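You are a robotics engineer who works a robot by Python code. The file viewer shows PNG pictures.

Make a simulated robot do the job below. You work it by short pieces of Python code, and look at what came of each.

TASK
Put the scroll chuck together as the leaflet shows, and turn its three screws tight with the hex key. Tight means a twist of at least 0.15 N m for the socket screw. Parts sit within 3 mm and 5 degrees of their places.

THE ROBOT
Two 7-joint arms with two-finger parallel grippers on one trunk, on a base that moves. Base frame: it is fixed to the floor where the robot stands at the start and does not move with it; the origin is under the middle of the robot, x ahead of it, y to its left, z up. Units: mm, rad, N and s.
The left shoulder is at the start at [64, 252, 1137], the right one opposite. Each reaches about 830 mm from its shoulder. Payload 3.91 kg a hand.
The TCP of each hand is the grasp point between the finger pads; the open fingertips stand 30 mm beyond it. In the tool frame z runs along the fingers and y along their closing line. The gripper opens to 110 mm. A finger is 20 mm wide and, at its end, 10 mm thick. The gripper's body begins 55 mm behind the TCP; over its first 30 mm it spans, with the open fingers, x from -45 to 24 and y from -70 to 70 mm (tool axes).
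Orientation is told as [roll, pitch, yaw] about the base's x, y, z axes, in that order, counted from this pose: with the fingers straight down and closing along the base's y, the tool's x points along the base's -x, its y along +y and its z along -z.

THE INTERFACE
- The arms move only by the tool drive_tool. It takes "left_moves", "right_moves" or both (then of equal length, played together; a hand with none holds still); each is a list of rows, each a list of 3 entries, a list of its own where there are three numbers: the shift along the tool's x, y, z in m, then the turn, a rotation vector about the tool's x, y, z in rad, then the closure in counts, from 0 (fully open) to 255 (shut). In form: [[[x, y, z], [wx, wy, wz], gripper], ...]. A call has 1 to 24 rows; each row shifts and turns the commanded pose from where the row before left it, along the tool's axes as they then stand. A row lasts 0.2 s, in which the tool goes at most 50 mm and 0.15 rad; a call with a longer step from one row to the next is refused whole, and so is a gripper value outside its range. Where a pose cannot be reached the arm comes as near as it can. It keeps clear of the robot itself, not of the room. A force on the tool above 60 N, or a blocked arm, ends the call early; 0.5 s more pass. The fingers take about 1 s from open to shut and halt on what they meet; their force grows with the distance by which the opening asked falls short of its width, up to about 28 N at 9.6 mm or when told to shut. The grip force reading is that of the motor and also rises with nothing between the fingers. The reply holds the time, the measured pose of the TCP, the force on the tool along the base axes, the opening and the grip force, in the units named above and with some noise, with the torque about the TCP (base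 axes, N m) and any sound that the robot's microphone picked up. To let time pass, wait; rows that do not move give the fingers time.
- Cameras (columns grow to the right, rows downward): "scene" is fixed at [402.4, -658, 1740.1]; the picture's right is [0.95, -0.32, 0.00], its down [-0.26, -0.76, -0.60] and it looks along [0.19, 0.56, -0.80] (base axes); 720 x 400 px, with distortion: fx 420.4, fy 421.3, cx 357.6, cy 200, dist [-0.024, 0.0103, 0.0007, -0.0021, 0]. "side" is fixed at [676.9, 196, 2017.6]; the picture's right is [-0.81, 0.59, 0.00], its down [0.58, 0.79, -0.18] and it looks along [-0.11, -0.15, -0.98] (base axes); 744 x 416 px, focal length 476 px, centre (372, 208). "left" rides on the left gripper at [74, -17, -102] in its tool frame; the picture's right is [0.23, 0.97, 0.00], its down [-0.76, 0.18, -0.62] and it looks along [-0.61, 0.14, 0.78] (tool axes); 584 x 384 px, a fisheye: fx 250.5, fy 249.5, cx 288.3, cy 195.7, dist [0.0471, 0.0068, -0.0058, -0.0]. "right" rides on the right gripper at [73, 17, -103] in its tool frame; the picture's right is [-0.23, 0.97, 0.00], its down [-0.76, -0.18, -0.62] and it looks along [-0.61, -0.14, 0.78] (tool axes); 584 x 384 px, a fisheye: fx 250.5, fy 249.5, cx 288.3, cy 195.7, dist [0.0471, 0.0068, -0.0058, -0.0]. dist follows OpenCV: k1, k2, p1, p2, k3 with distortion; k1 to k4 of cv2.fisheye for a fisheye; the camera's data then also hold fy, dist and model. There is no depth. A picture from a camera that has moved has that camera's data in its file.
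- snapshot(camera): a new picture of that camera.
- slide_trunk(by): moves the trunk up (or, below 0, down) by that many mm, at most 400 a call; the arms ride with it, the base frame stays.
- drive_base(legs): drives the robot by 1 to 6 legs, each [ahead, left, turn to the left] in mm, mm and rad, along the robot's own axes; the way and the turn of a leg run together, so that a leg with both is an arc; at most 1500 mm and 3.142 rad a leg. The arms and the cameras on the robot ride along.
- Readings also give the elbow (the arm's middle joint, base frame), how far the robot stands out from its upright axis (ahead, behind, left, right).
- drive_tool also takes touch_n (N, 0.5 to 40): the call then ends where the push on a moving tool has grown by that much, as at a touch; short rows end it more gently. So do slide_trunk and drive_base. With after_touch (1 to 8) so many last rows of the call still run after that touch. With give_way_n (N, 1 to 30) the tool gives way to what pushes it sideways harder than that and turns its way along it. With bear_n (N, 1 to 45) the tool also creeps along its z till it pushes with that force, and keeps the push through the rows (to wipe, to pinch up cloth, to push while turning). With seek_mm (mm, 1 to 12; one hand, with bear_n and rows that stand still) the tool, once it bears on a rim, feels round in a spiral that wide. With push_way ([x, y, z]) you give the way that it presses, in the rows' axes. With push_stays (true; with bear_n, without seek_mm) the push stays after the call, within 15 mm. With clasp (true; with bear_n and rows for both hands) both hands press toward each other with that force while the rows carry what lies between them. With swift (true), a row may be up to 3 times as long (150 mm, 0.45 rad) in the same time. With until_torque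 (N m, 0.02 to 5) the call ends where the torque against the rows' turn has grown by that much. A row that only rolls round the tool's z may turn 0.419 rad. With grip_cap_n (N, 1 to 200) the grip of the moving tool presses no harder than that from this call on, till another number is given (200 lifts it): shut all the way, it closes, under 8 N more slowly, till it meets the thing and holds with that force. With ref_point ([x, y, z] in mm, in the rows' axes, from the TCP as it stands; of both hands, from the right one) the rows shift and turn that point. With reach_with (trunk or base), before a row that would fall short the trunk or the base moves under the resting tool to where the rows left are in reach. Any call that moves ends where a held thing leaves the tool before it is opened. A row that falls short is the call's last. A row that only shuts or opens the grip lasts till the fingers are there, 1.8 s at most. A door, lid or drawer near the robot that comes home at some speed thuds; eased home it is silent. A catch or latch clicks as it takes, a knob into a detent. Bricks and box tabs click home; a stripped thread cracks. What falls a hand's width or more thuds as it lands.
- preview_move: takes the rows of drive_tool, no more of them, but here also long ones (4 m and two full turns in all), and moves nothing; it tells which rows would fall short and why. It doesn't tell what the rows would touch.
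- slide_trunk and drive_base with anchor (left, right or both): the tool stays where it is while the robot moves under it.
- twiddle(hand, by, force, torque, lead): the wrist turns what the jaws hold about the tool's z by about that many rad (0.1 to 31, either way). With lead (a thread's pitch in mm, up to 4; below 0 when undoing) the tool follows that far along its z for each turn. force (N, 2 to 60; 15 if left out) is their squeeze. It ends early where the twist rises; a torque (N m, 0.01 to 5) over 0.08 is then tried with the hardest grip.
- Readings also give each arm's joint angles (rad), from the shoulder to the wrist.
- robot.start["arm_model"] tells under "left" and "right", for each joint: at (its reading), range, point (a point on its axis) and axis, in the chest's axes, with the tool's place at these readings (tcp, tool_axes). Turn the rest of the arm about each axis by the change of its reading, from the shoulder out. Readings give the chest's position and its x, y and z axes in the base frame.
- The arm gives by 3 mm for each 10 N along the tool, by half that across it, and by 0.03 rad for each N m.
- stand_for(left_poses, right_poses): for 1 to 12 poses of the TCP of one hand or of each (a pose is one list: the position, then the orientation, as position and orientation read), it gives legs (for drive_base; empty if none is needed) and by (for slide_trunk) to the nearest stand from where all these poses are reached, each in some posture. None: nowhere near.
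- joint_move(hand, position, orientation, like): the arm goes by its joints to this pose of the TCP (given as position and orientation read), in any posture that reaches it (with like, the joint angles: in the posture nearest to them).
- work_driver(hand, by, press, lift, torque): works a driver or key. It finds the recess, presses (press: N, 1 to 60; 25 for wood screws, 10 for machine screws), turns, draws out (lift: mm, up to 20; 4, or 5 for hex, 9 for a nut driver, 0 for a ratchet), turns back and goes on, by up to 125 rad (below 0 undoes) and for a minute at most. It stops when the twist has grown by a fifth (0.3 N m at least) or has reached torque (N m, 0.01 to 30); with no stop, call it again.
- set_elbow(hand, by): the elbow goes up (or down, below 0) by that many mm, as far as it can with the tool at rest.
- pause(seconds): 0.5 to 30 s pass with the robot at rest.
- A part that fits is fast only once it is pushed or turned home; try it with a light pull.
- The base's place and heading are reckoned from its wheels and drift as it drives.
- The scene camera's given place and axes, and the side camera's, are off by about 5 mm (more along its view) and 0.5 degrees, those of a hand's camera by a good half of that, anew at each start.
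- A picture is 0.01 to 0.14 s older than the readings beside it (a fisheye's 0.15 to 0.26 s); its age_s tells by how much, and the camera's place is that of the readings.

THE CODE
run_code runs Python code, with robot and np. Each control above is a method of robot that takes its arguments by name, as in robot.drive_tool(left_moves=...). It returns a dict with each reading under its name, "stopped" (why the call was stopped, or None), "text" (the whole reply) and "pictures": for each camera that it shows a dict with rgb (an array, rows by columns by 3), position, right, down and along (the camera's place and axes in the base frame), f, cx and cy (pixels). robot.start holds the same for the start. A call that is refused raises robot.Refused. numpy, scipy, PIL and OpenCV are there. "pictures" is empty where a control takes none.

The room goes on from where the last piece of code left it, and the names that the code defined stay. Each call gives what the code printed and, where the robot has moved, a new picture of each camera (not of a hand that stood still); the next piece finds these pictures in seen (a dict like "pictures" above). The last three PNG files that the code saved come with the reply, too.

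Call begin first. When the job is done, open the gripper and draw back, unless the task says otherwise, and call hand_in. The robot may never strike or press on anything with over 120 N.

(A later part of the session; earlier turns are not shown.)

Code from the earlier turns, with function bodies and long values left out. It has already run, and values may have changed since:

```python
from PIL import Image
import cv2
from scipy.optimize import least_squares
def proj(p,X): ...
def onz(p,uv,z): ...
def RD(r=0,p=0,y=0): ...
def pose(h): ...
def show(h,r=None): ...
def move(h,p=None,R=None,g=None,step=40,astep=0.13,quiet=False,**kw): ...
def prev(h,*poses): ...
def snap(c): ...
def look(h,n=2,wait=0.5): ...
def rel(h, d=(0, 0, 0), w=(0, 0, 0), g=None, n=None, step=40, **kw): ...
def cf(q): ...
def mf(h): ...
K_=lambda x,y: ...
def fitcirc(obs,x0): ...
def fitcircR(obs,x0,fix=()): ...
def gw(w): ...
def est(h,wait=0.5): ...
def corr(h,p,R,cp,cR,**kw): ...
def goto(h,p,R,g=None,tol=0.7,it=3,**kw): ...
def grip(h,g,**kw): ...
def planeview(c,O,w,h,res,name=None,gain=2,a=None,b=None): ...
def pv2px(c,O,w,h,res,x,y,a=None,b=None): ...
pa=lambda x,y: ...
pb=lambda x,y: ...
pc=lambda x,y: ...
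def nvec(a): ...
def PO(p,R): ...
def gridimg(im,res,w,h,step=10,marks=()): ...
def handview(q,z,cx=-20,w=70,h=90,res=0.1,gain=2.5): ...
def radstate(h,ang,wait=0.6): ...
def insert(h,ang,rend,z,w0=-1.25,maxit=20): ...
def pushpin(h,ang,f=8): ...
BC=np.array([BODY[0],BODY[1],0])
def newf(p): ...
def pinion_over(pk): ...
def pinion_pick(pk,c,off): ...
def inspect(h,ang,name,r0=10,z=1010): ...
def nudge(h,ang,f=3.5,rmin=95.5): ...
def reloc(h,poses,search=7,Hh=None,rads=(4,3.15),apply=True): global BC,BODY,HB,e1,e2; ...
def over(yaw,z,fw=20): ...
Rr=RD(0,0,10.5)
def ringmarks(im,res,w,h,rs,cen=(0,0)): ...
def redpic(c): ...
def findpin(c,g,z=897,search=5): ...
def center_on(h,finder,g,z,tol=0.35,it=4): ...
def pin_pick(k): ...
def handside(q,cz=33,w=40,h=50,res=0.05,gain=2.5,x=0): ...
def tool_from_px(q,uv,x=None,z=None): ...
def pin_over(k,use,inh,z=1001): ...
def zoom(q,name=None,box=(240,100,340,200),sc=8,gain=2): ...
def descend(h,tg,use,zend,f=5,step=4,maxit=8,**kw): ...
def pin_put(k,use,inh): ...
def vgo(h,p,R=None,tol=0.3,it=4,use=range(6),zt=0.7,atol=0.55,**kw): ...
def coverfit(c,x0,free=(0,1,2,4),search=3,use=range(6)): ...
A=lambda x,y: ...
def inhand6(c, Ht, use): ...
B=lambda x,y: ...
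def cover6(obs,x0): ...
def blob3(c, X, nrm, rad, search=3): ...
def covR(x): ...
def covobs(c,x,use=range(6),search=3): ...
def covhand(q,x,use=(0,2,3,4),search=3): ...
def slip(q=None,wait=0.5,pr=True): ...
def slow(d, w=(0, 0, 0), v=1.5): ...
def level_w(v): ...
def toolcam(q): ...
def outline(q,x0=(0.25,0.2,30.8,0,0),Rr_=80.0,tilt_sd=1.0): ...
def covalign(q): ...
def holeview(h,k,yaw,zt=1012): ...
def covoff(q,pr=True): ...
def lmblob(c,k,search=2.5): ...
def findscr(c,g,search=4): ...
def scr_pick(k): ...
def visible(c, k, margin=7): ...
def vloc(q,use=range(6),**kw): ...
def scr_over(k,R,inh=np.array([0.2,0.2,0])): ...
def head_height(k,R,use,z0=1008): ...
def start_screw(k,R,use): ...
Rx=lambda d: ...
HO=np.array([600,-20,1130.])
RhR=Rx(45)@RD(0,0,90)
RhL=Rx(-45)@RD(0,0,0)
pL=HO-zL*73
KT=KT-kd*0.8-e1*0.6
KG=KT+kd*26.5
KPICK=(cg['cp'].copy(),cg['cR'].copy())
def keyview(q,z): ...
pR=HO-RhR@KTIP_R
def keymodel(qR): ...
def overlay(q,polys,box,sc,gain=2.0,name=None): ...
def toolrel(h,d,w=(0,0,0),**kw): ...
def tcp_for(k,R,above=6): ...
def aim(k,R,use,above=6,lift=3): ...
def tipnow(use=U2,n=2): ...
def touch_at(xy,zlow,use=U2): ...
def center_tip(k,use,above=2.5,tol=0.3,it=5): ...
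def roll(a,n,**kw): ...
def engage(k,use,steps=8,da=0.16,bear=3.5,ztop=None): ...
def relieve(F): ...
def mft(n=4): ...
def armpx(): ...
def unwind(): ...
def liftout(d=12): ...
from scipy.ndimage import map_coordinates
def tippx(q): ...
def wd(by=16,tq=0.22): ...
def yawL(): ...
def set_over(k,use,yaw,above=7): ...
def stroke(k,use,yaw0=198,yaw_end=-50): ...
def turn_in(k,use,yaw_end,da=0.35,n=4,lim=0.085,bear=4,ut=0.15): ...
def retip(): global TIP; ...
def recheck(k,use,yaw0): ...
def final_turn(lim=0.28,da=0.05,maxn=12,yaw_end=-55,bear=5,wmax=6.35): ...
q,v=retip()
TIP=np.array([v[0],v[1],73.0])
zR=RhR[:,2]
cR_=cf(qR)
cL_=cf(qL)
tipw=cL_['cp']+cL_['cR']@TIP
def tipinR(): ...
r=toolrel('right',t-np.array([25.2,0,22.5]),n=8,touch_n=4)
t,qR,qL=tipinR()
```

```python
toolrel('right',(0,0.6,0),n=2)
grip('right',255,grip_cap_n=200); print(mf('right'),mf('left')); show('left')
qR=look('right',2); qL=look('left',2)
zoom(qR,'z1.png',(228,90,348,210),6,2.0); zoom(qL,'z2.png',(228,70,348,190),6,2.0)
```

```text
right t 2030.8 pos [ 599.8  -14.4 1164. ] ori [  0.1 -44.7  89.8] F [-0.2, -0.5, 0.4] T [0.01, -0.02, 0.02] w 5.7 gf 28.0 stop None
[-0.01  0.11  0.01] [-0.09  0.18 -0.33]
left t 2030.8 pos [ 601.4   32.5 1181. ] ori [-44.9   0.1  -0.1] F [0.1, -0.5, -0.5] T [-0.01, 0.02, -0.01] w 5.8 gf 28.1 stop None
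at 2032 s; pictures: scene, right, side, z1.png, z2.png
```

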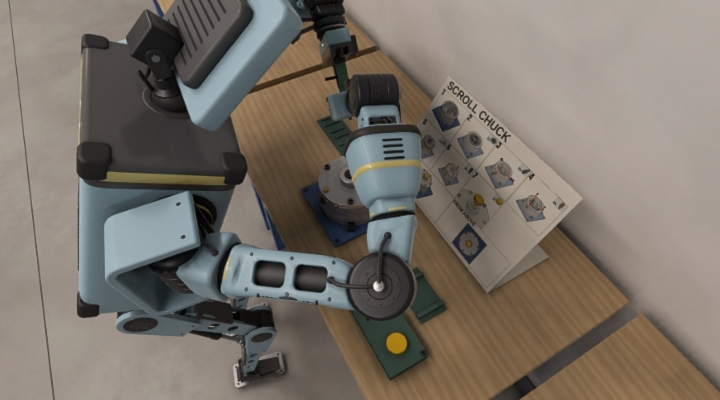

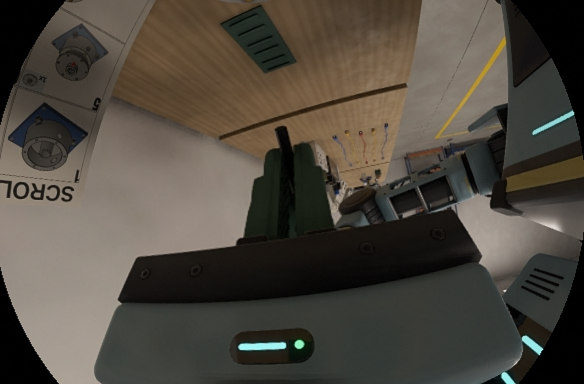

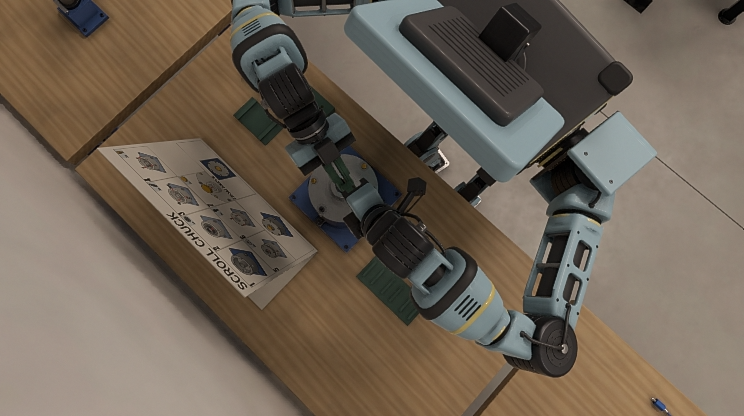

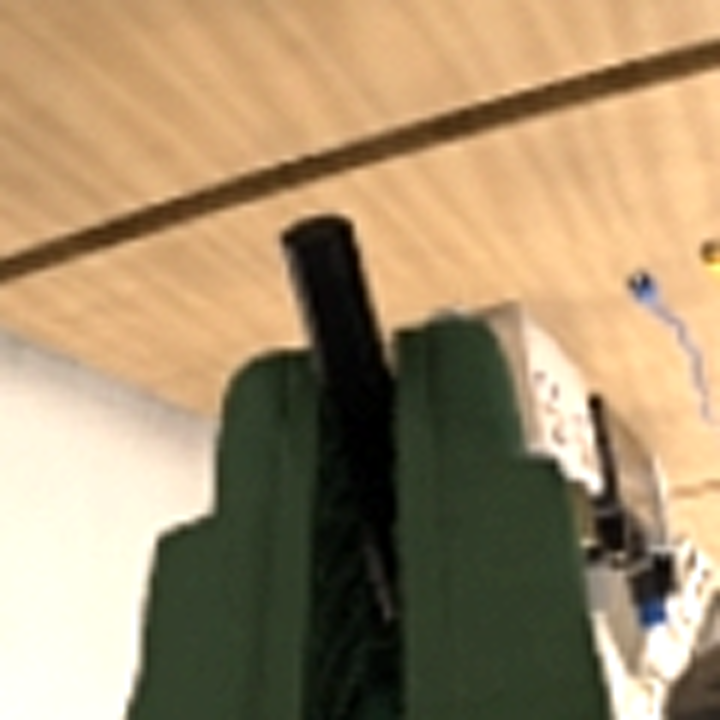

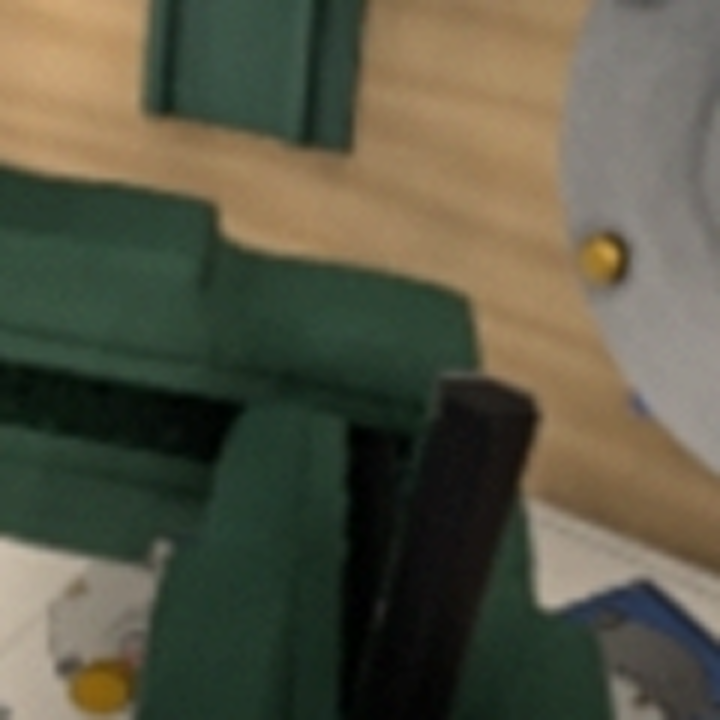

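```python
grip('left',int(gw(24)))
qL=look('left',2); zoom(qL,'z2.png',(228,70,348,190),6,2.0)
r=toolrel('left',(0,0,-70),n=10,touch_n=4); print(r['stopped']); show('left'); show('right')
qR=look('right',3); qL=look('left',2)
M=keymodel(qR); print(np.round([proj(cf(qR),m) for m in M],1)); print(np.round([proj(cf(qL),m) for m in M],1))
zoom(qR,'z1.png',(228,100,368,260),5,2.0); zoom(qL,'z3.png',(228,50,348,170),6,2.0)
```

```text
left t 2032.4 pos [ 601.4   32.3 1181.1] ori [-44.9   0.1  -0.1] F [0.0, -0.6, -0.2] T [0.02, -0.01, 0.03] w 24.6 gf 0.0 stop None
None
left t 2036.2 pos [ 600.7   82.5 1230. ] ori [-44.9   0.1  -0.1] F [-0.5, 0.2, 1.6] T [0.01, -0.02, 0.02] w 24.6 gf 0.1 stop None
right t 2036.2 pos [ 600.   -14.6 1163.8] ori [  0.3 -44.9  89.7] F [0.7, 0.1, -0.2] T [-0.01, 0.01, -0.01] w 5.7 gf 27.8 stop None
[[280.1 126.7]
 [307.6 229.1]
 [310.2 232.8]
 [315.2 234.9]
 [321.2 234.9]
 [355.8 229. ]]
[[289.   98.6]
 [289.9 133.1]
 [290.3 134.3]
 [291.6 131.9]
 [293.3 126.6]
 [304.1  87. ]]
at 2037 s; pictures: scene, left, side, z2.png, z1.png, z3.png
```

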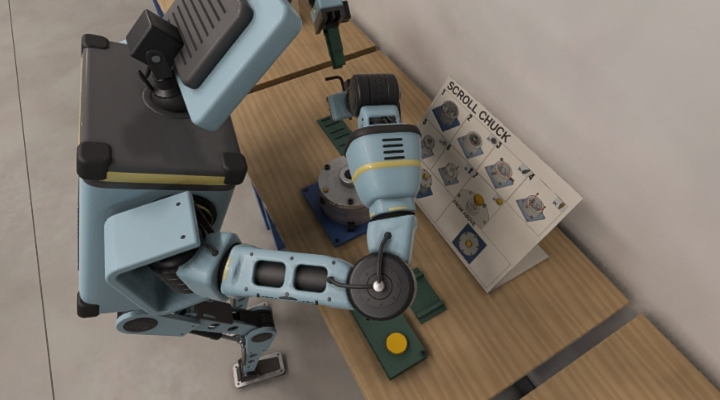

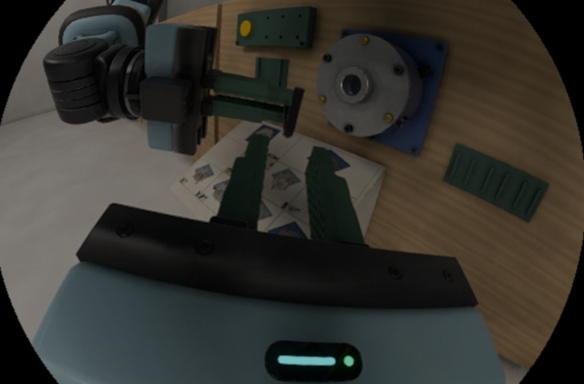

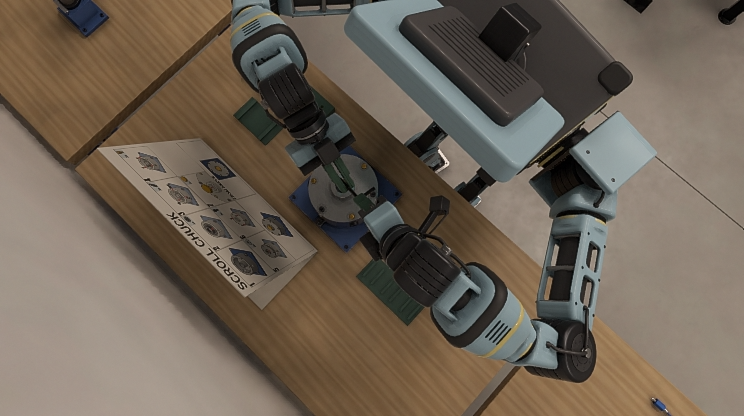

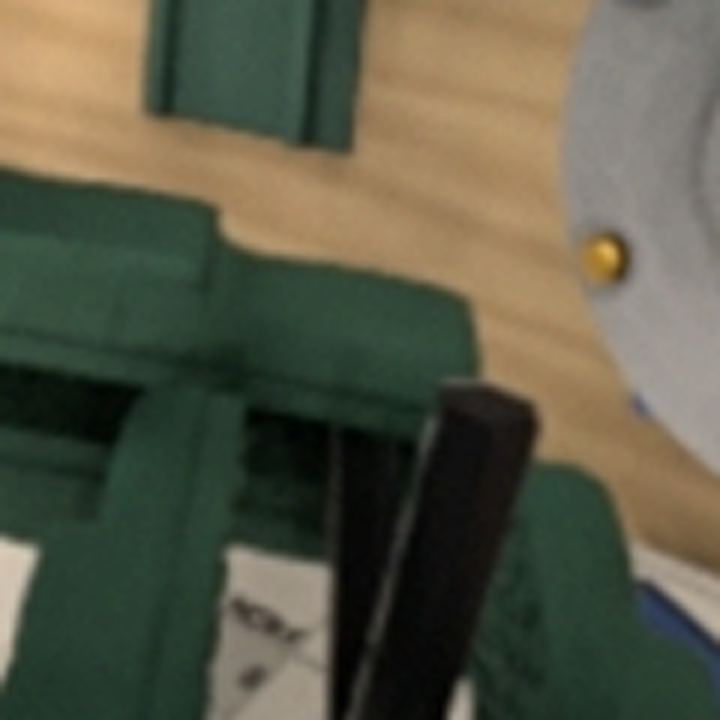

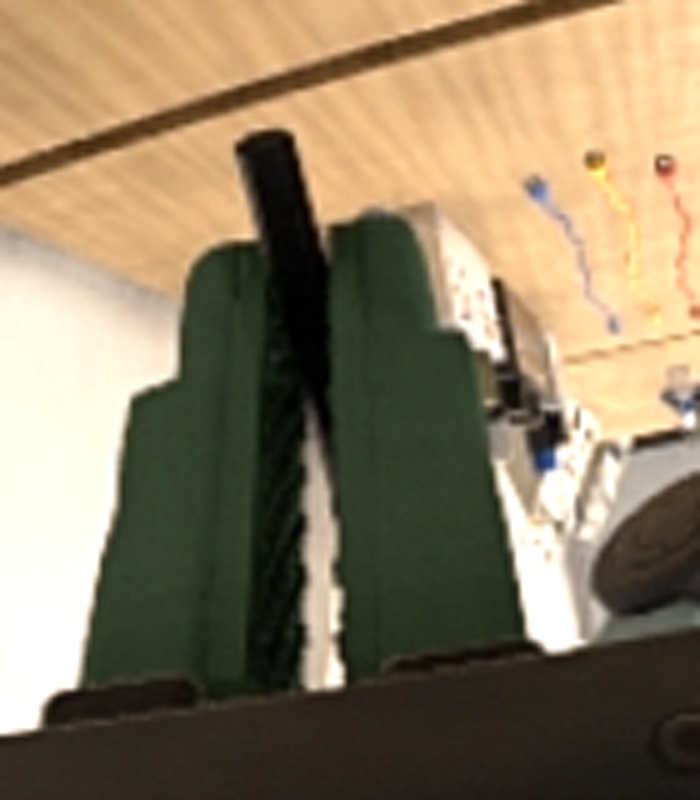

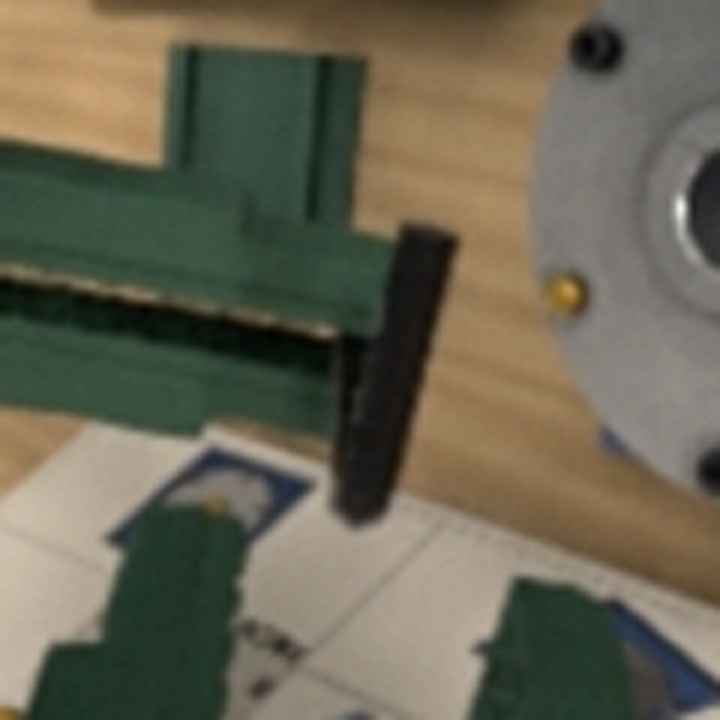

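```python
move('left',(560,200,1200),Rx(-15)@RD(0,0,0),step=25)
move('left',(520,280,1130),RD(0,0,0),step=25)
for p,R in (((610,-120,1130),Rx(20)@RD(0,0,90)),((620,-200,1100),RD(0,0,10)),((625,-280,1060),RD(0,0,-50)),(KPICK[0]+[0,0,100],KPICK[1]),(KPICK[0]+[0,0,25],KPICK[1])):
    move('right',p,R,step=20,astep=0.1)
qR=look('right',3); zoom(qR,'z1.png',(188,60,388,260),4,2.0); print(np.round(cf(qR)['cp'],1))
```

```text
left t 2038.9 pos [ 561.2  199.  1202.3] ori [-15.2  -0.2   0.1] F [-0.3, -0.6, -0.2] T [0.02, 0.03, 0.01] w 24.6 gf 0.1 stop None
left t 2040.4 pos [ 518.5  277.4 1130.5] ori [-0.2  0.2  0.1] F [-0.3, 0.7, 0.0] T [-0.01, -0.02, -0.03] w 24.6 gf 0.1 stop None
right t 2042.1 pos [ 608.1 -117.2 1127.7] ori [  0.2 -20.1  89.8] F [0.0, 0.5, 0.8] T [0.0, -0.01, -0.02] w 5.7 gf 27.3 stop None
right t 2045.4 pos [ 620.9 -201.5 1102.1] ori [-0.1  0.1 10.1] F [0.4, 0.3, -0.4] T [0.01, -0.02, 0.0] w 5.7 gf 28.0 stop None
right t 2048.6 pos [ 625.4 -281.2 1058.1] ori [  0.3  -0.2 -49.7] F [0.4, -0.2, -0.7] T [-0.03, 0.0, 0.0] w 5.7 gf 28.2 stop None
right t 2050.1 pos [ 636.5 -315.7  998.2] ori [  0.   -0.2 -79.9] F [1.1, -0.1, -0.6] T [0.04, -0.03, -0.03] w 5.7 gf 28.1 stop None
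right t 2051.5 pos [ 636.8 -317.8  919.7] ori [  0.3  -0.3 -80.3] F [-0.5, 0.3, 0.0] T [0.03, -0.01, 0.01] w 5.7 gf 27.7 stop None
[ 637.  -317.3  919.5]
at 2052 s; pictures: scene, right, left, side, z1.png
```

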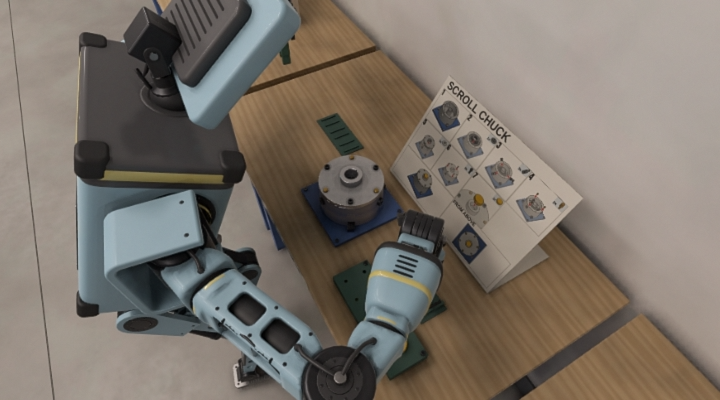

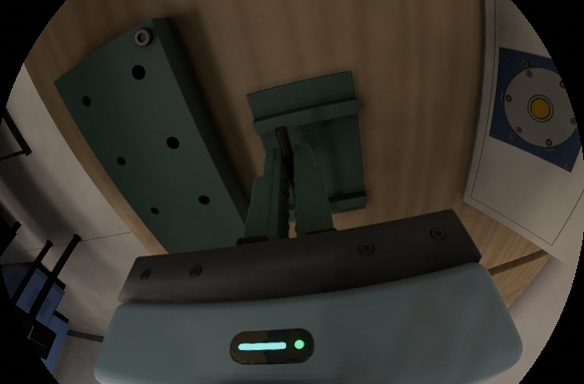

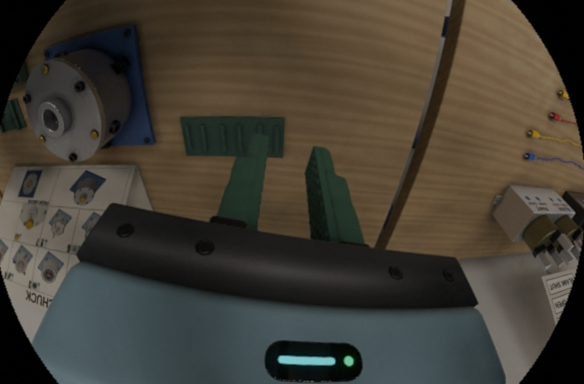

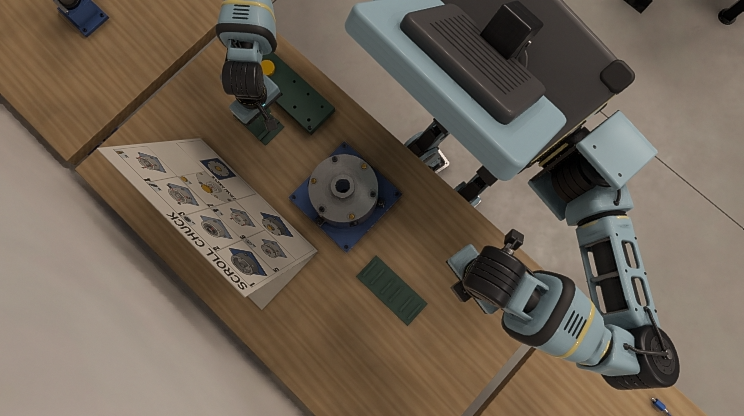

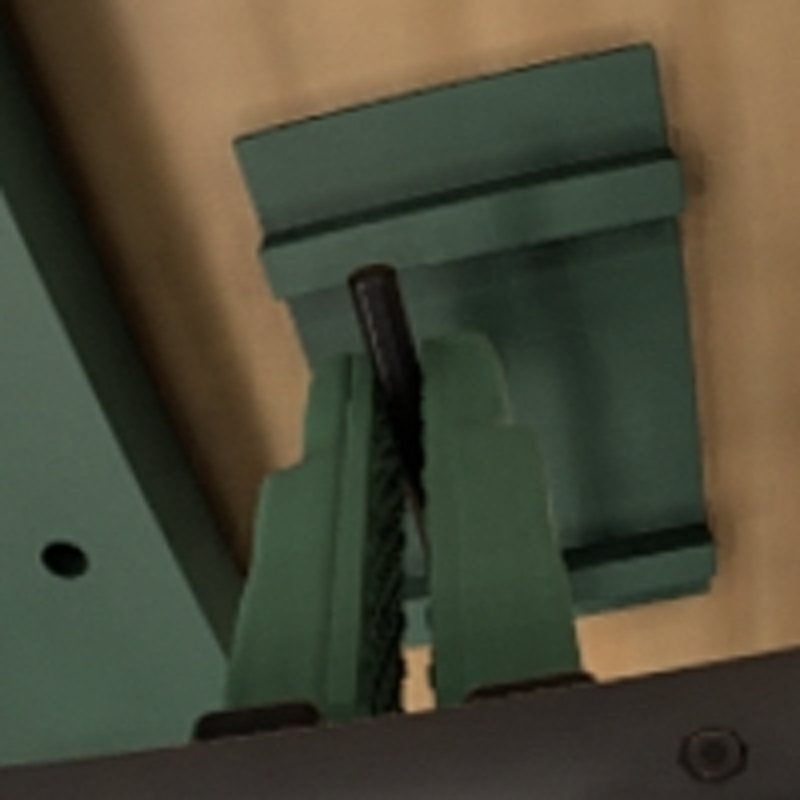

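```python
q=goto('right',KPICK[0]+[0,0,8],KPICK[1],tol=0.8,it=2,step=6)
r=rel('right',(0,0,-11),n=14,touch_n=1.5); print(r['stopped']); 
qR=look('right',3); c=cf(qR); print(np.round(c['cp'],1),mf('right'))
M=keymodel(qR); print(np.round(M,1))
im=zoom(qR,None,(188,60,388,260),4,2.0).copy()
for m in M:
    u=proj(c,m); cv2.circle(im,(int((u[0]+.5-188)*4),int((u[1]+.5-60)*4)),4,(255,0,0),1)
Image.fromarray(im).save('z1.png')
```

```text
right at [ 637.3 -316.1  902.5] [  0.4  -0.3 -79.9] F [ 0.35 -0.08 -0.21] w 5.7
stopped in row 13 (right hand): the force on the tool changed by as much as was asked; the commanded pose now lies on the row's line, as far along as the tool got
[ 637.9 -315.6  894.9] [-0.06 -0.12 -0.34]
[[ 633.6 -290.4  872.3]
 [ 648.2 -372.6  872.8]
 [ 650.1 -376.8  872.8]
 [ 654.  -379.5  872.9]
 [ 658.6 -379.9  872.9]
 [ 685.2 -375.2  873. ]]
at 2059 s; pictures: scene, right, side, z1.png
```

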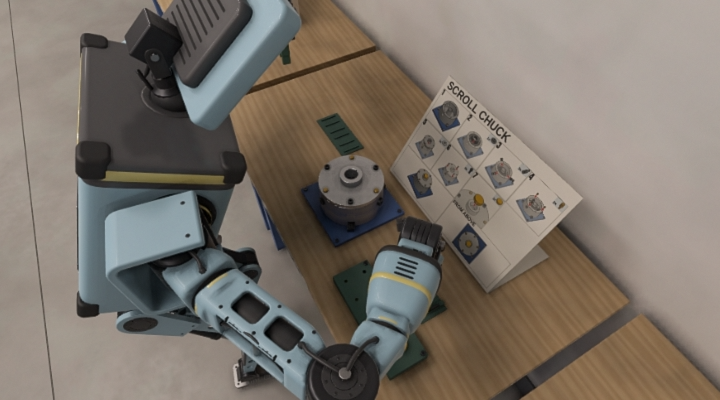

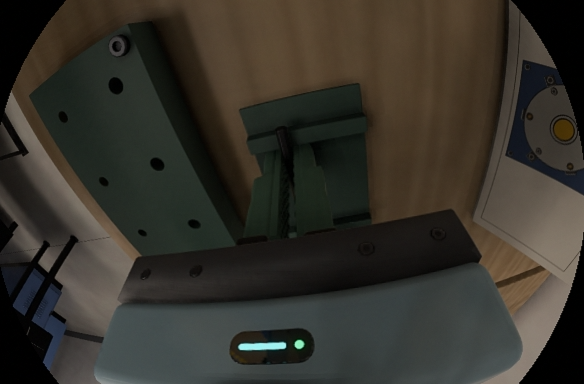

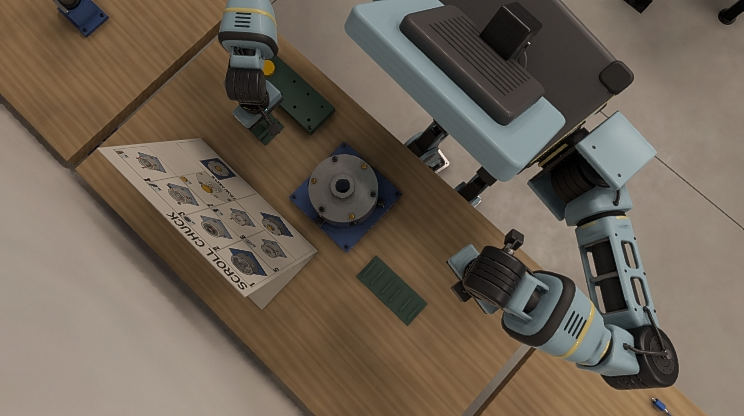

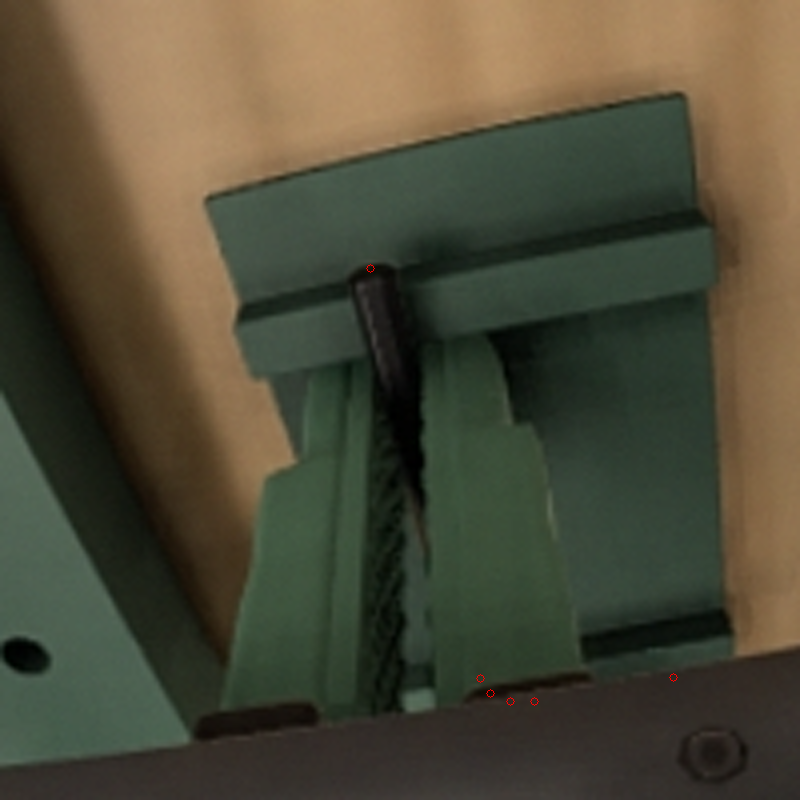

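```python
def zp(X,Y): return np.array([188+X/4-.5,60+Y/4-.5])
for nm,(X,Y) in dict(r1far_l=(243,320),r1far_r=(712,228),r1near_l=(255,378),r1near_r=(716,286),r2front_r=(733,635),r2front_m=(590,655)).items():
    P=onz(c,zp(X,Y),869.7); print(nm,np.round(c['cR'].T@(P-c['cp']),1))
cp_=cf(dict(seen['right'],**{k:qR[k] for k in qR if k not in seen['right']})) if False else None
print(np.round((M-c['cp'])@c['cR'],1))
s=snap('side') if 'snap' in globals() else None
```

```text
r1far_l [ 21.3 -20.3  25. ]
r1far_r [20.9 48.2 25.4]
r1near_l [ 11.5 -21.6  25. ]
r1near_r [11.6 48.1 25.4]
r2front_r [-61.5  48.6  25.9]
r2front_m [-59.9  20.9  25.7]
[[ 25.7   0.   22.5]
 [-57.8  -0.   22.5]
 [-62.3   1.2  22.5]
 [-65.6   4.5  22.5]
 [-66.8   9.   22.5]
 [-66.8  36.   22.5]]
at 2059 s; pictures: none, as the robot has not moved
```

```python
grip('right',int(gw(20)))
r=rel('right',(0,0,30),n=8,touch_n=4); rel('right',(0,0,70),step=20); show('right')
rel('right',(0,-40,0),step=20)
qR=look('right',3); zoom(qR,'z1.png',(188,40,388,240),4,2.0)
```

```text
right t 2059.8 pos [ 638.8 -316.2  894.6] ori [  0.3  -0.3 -79.9] F [-0.1, -0.5, -0.1] T [0.03, 0.0, 0.02] w 19.6 gf 0.1 stop None
right t 2063.1 pos [ 637. -316.  995.] ori [  0.3  -0.3 -79.9] F [0.2, -0.8, 0.0] T [0.01, -0.01, -0.01] w 19.6 gf 0.1 stop None
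at 2064 s; pictures: scene, right, side, z1.png
```

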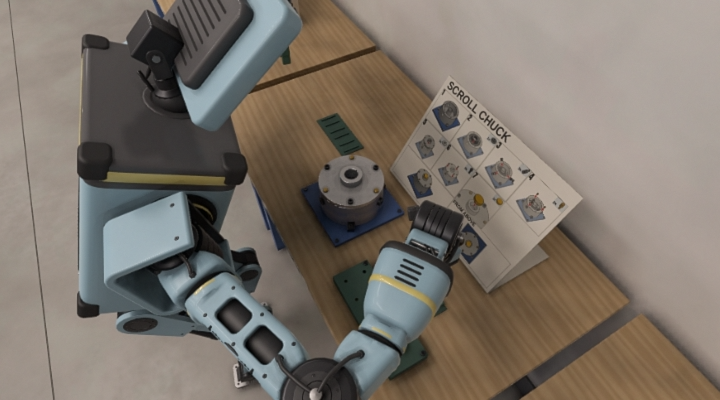

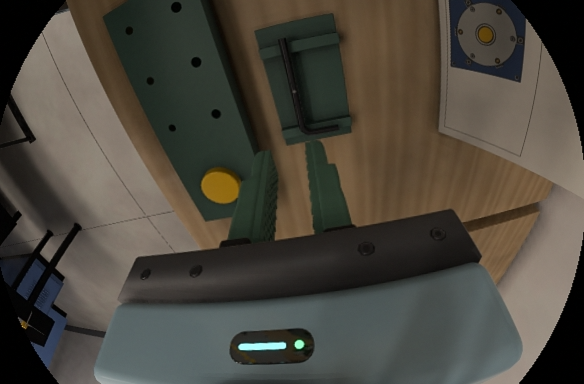

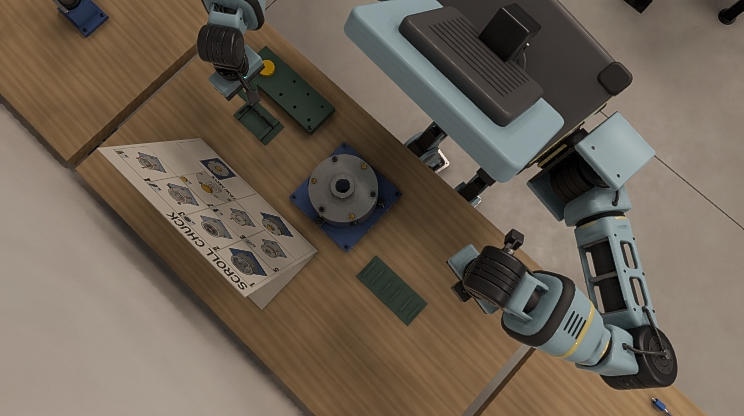

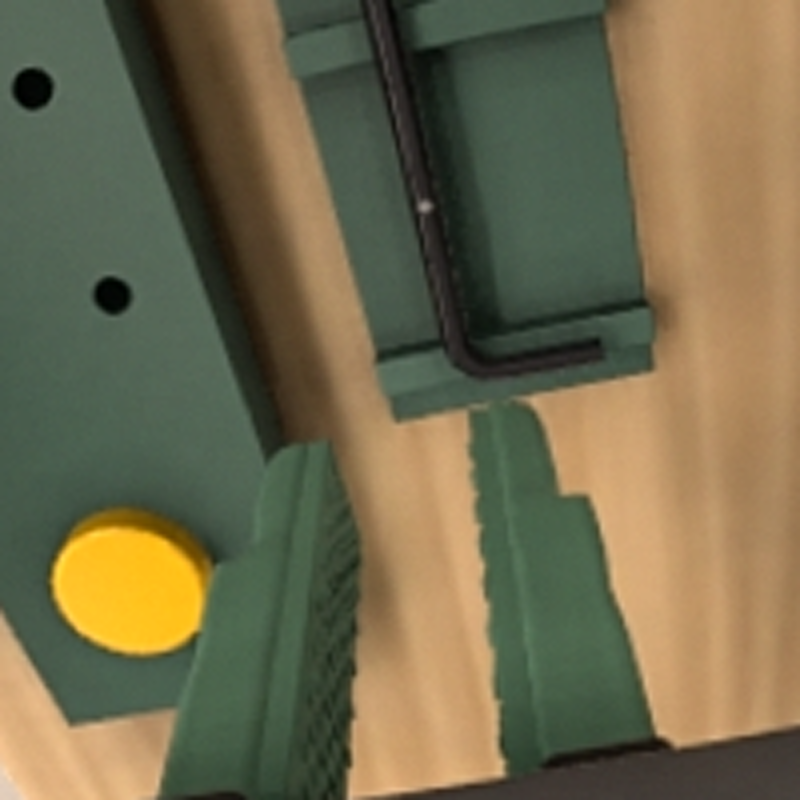

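```python
grip('right',int(gw(62)))
CAP=np.array([560.8,-429,893.5])
def capfit(q,z=893.5,g=None,R0=20.5):
    c=cf(q); g=CAP if g is None else g
    im=q['rgb'].astype(float); Y=np.minimum(im[...,0],im[...,1]*1.3)-im[...,2]
    pts=[]
    for a in np.radians(np.arange(0,360,6)):
        rs=np.arange(R0-7,R0+7,0.1); P=np.c_[g[0]+rs*np.cos(a),g[1]+rs*np.sin(a),np.full_like(rs,z)]
        uv=np.array([proj(c,p) for p in P]); v=map_coordinates(Y,[uv[:,1],uv[:,0]],order=1)
        d=np.gradient(v); i=d.argmin()
        if v[:10].mean()>40: pts.append(P[i,:2])
    pts=np.array(pts); r=least_squares(lambda v:np.linalg.norm(pts-v[:2],axis=1)-v[2],[g[0],g[1],R0],loss='soft_l1',f_scale=0.2)
    return np.round(r.x,2),len(pts),round(float(np.median(abs(r.fun))),2)
Q=[]
for i,(p,yaw) in enumerate((((575,-440,970),-50),((575,-425,970),10.5),((563,-428.5,945),10.5))):
    move('right',p,RD(0,0,yaw),step=20); q=look('right',3); Q.append(q); print(capfit(q))
zoom(Q[1],'z1.png',(188,40,388,240),4,1.6); zoom(Q[2],'z2.png',(188,40,388,240),4,1.6)
```

```text
right t 2065.3 pos [ 636.2 -355.8  994. ] ori [  0.3  -0.3 -79.9] F [0.8, -0.5, 0.4] T [-0.01, -0.01, 0.05] w 61.3 gf 0.2 stop None
right t 2067.1 pos [ 573.1 -441.1  969.5] ori [  0.1   0.3 -49.8] F [-0.4, -0.4, 0.2] T [0.0, -0.03, -0.01] w 61.3 gf 0.0 stop None
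(array([ 559.3 , -427.66,   21.07]), 60, 0.16)
right t 2069.7 pos [ 576.  -424.1  969.4] ori [-0.1 -0.1 10.7] F [0.5, -0.1, 0.9] T [0.02, -0.02, 0.0] w 61.3 gf 0.0 stop None
(array([ 559.33, -426.83,   21.28]), 60, 0.3)
right t 2070.9 pos [ 564.3 -430.2  945. ] ori [-0.1  0.  10.5] F [0.1, -0.1, -0.2] T [-0.01, -0.03, -0.01] w 61.3 gf 0.1 stop None
(array([ 560.18, -427.89,   21.76]), 60, 0.46)
at 2071 s; pictures: scene, right, side, z1.png, z2.png
```

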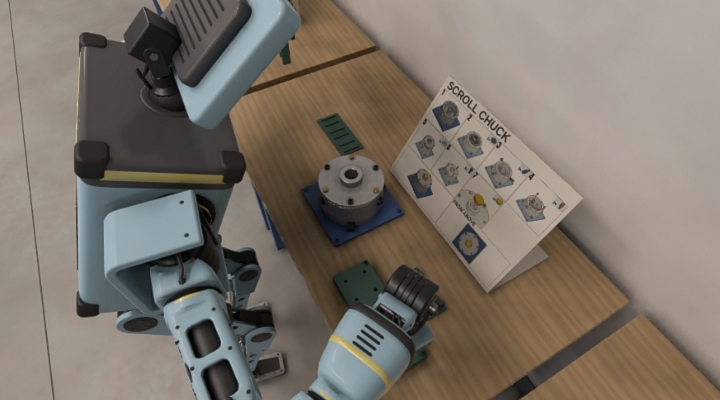

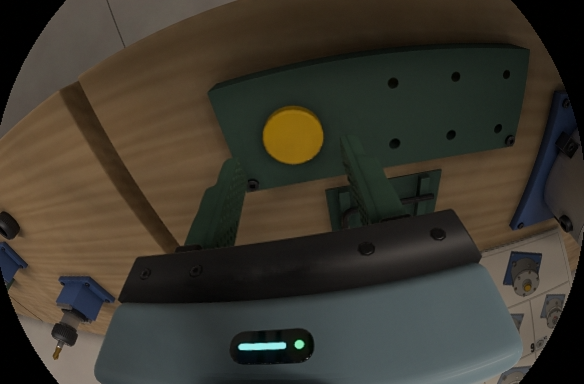

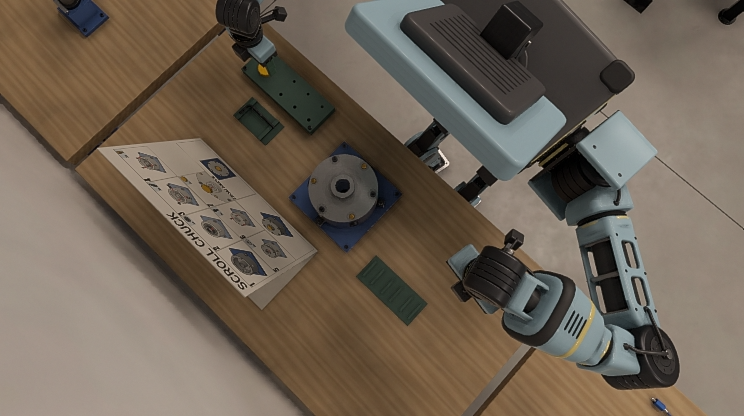

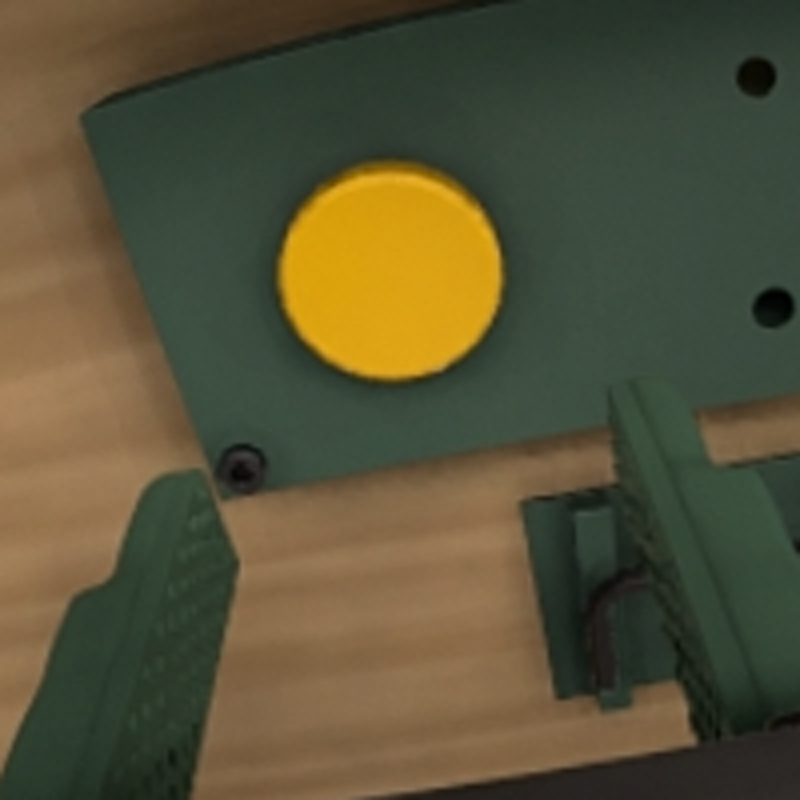

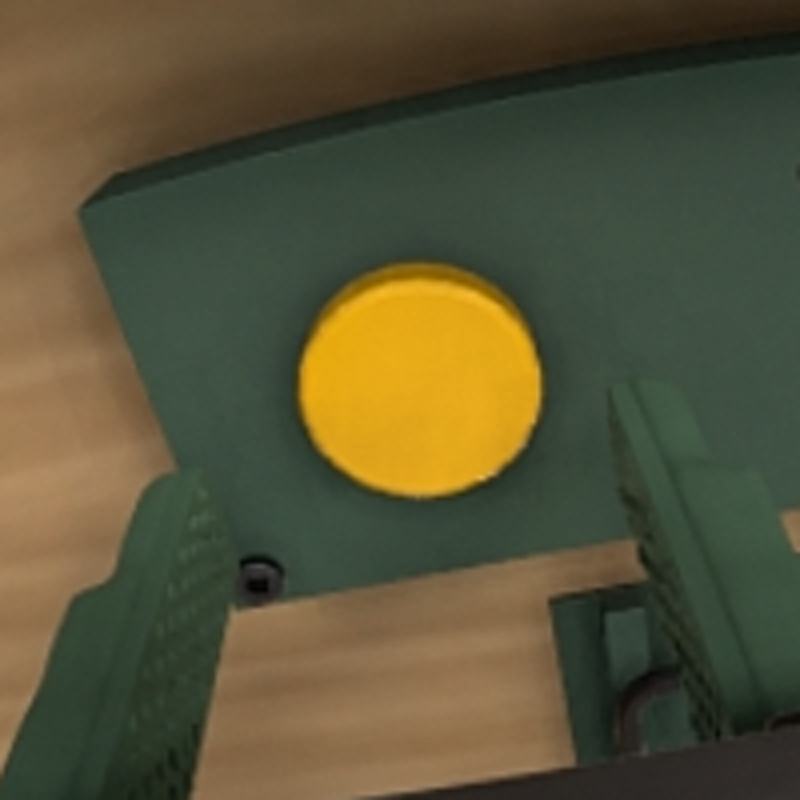

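```python
def capfit(q,z=893.5,g=None,R0=21,fixR=None,c=None,half=105):
    c=cf(q) if c is None else c; g=CAP if g is None else g
    im=q['rgb'].astype(float); Y=np.minimum(im[...,0],im[...,1]*1.3)-im[...,2]
    d=g[:2]-c['position'][:2]; a0=np.arctan2(d[1],d[0]); pts=[]
    for a in a0+np.radians(np.arange(-half,half+1,5)):
        rs=np.arange(R0-5,R0+5,0.1); P=np.c_[g[0]+rs*np.cos(a),g[1]+rs*np.sin(a),np.full_like(rs,z)]
        uv=np.array([proj(c,p) for p in P]); v=map_coordinates(Y,[uv[:,1],uv[:,0]],order=1)
        th=(v[:12].mean()+v[-12:].mean())/2
        if v[:12].mean()-v[-12:].mean()>35: pts.append(P[np.where(v>th)[0][-1],:2])
    pts=np.array(pts); r=least_squares(lambda v:np.r_[np.linalg.norm(pts-v[:2],axis=1)-v[2],0 if fixR is None else (v[2]-fixR)*20],[g[0],g[1],R0],loss='soft_l1',f_scale=0.2)
    return np.round(r.x,2),len(pts),round(float(np.median(abs(r.fun))),2)
for q in Q: print(capfit(q))
for i in range(3):
    q=look('right',2); c=cf(q); v_=capfit(q)[0]; d=np.r_[v_[:2]-c['cp'][:2],0]; print(v_,np.round(c['cp'],1))
    zt=(930,922,922)[i]; d[2]=zt-c['cp'][2]
    if i==2 and np.linalg.norm(d[:2])<0.5: break
    rel('right',d,step=5)
r=rel('right',(0,0,-9),n=12,touch_n=2.5); c=cf(look('right',2)); print(r['stopped'],np.round(c['cp'],1),mf('right'))
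zoom(look('right',2),'z1.png',(188,60,388,260),4,1.6)
```

```text
(array([ 559.42, -427.92,   20.87]), 43, 0.04)
(array([ 559.92, -426.93,   20.92]), 43, 0.04)
(array([ 561.24, -427.91,   21.05]), 43, 0.03)
[ 561.03 -427.93   21.02] [ 564.8 -429.6  945.8]
[ 561.3  -427.41   20.96] [ 560.4 -427.   930. ]
[ 560.84 -427.85   20.94] [ 561.  -427.   922.2]
stopped in row 12 (right hand): the force on the tool changed by as much as was asked; the commanded pose now lies on the row's line, as far along as the tool got [ 559.8 -427.4  915.1] [0.62 0.03 0.13]
at 2079 s; pictures: scene, right, side, z1.png
```

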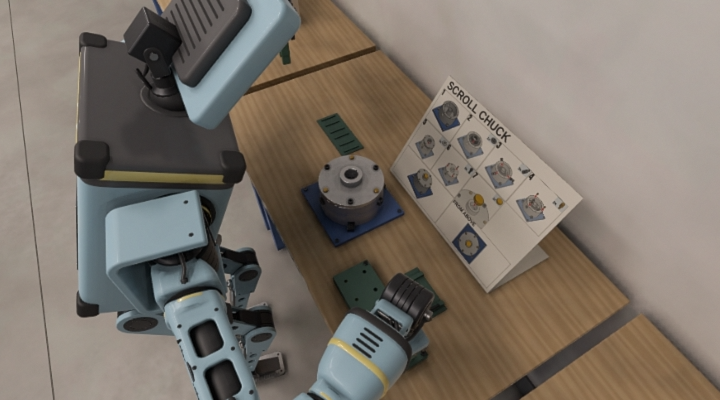

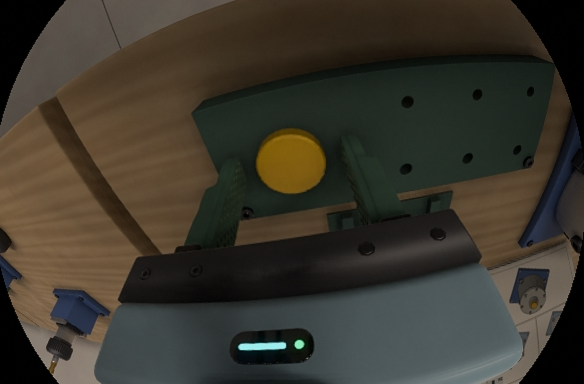

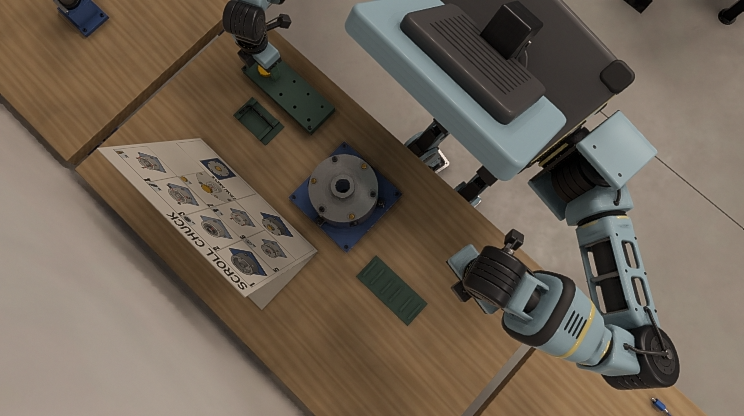

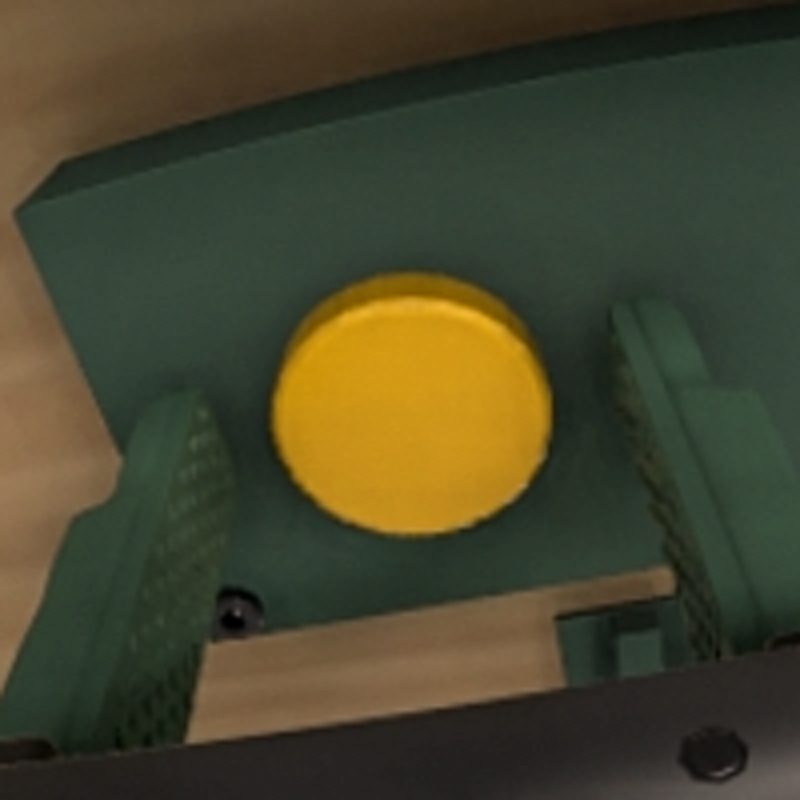

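```python
rel('right',(0,0,0.9),n=2)
q=look('right',2); c=cf(q); v_=capfit(q)[0]; print(v_,np.round(c['cp'],2))
grip('right',255); print(mf('right'))
q=look('right',3); c=cf(q); v_=capfit(q,half=60,fixR=21)[0]; print(v_,np.round(c['cp'],2))
CAPT=c['cR'].T@(np.r_[v_[:2],893.3]-c['cp']); print('cap top in tool',np.round(CAPT,2)); ZG=c['cp'][2]
r=rel('right',(0,0,25),n=20,touch_n=10); print(r['stopped'],mf('right'))
r=rel('right',(0,0,60),n=10); show('right'); print(mf('right'))
q=look('right',3); zoom(q,'z1.png',(188,60,388,260),4,1.6)
s=snap('scene'); zoom(s,'z2.png',(340,270,460,390),6,1.3)
```

```text
[ 560.98 -427.15   20.79] [ 561.22 -426.24  915.66]
right t 2081.6 pos [ 562.3 -426.1  915.1] ori [-0.1 -0.1 10.5] F [-0.2, -1.0, 0.6] T [-0.02, 0.0, 0.0] w 40.7 gf 28.2 stop None
[-0.27  0.01  0.25]
[ 560.64 -426.32   21.  ] [ 561.22 -426.29  915.61]
cap top in tool [ 0.63  0.13 22.31]
Traceback (most recent call last):
  File "code143", line 6, in <module>
    r=rel('right',(0,0,25),n=20,touch_n=10); print(r['stopped'],mf('right'))
                                                                ~~^^^^^^^^^
  File "code15", line 2, in mf
    def mf(h): return np.array(L['r'][h+'_mean force'])
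                               ~~~~~~^^^^^^^^^^^^^^^^^
KeyError: 'right_mean force'
at 2087 s; pictures: scene, right, side
```

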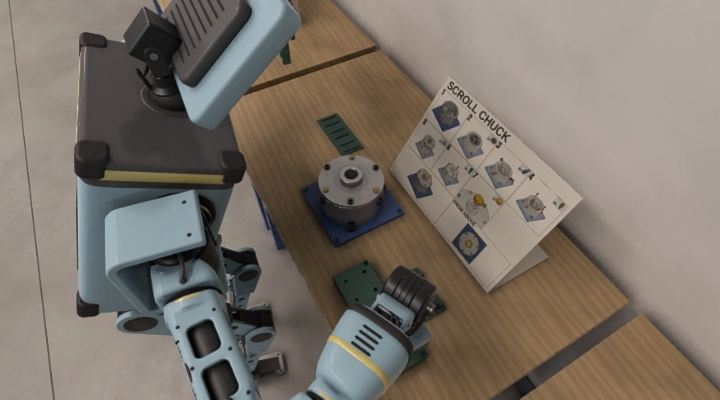

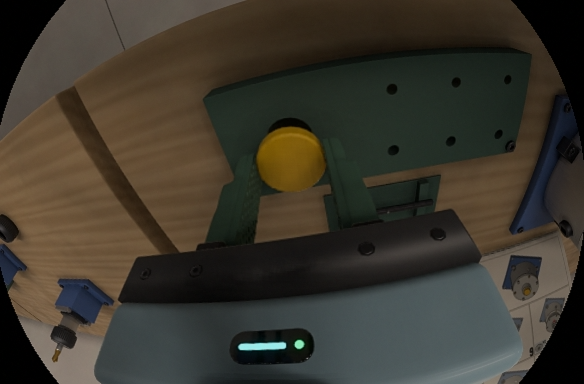

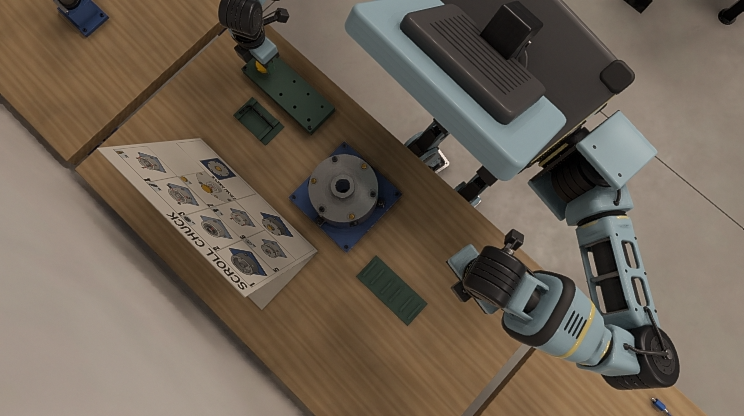

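```python
show('right')
rel('right',(0,0,30),n=8); rel('right',(0,0,95),step=15)
prev('right',((575,-230,1065),Rr),((BC[0],BC[1],1060),Rr),((BC[0],BC[1],1005),Rr))
move('right',(575,-230,1065),Rr,step=15); move('right',(BC[0],BC[1],1060),Rr,step=15)
q=look('right',3); c=vloc(q); zoom(q,'z1.png',(168,20,408,260),3,1.6)
s=snap('scene'); zoom(s,'z2.png',(300,100,420,220),6,1.3)
ql=look('left',3); print(proj(cf(ql),c['cp']+[0,0,-30]))
```

```text
right t 2086.6 pos [ 561.6 -426.7  939.4] ori [-0.1  0.  10.5] F [1.3, -0.4, -0.9] T [0.01, -0.02, -0.02] w 40.7 gf 28.2 stop None
every row is in reach
right t 2093.7 pos [ 575.7 -228.4 1066.1] ori [-0.1  0.  10.5] F [0.4, 0.3, 0.9] T [0.02, 0.0, 0.03] w 40.7 gf 27.6 stop None
right t 2096.7 pos [ 592.6  -38.2 1058.5] ori [-0.2  0.  10.5] F [0.0, -0.2, 0.0] T [0.02, 0.0, 0.01] w 40.7 gf 27.9 stop None
  vloc [ 591.61  -39.57 1058.57] d [-0.24 -0.21  0.39] lm [(2, 14), (3, 53), (4, 16)] res 0.28 ori [-0.13 -0.14 10.56]
[ 24.44  137.747]
at 2098 s; pictures: scene, right, side, z1.png, z2.png
```

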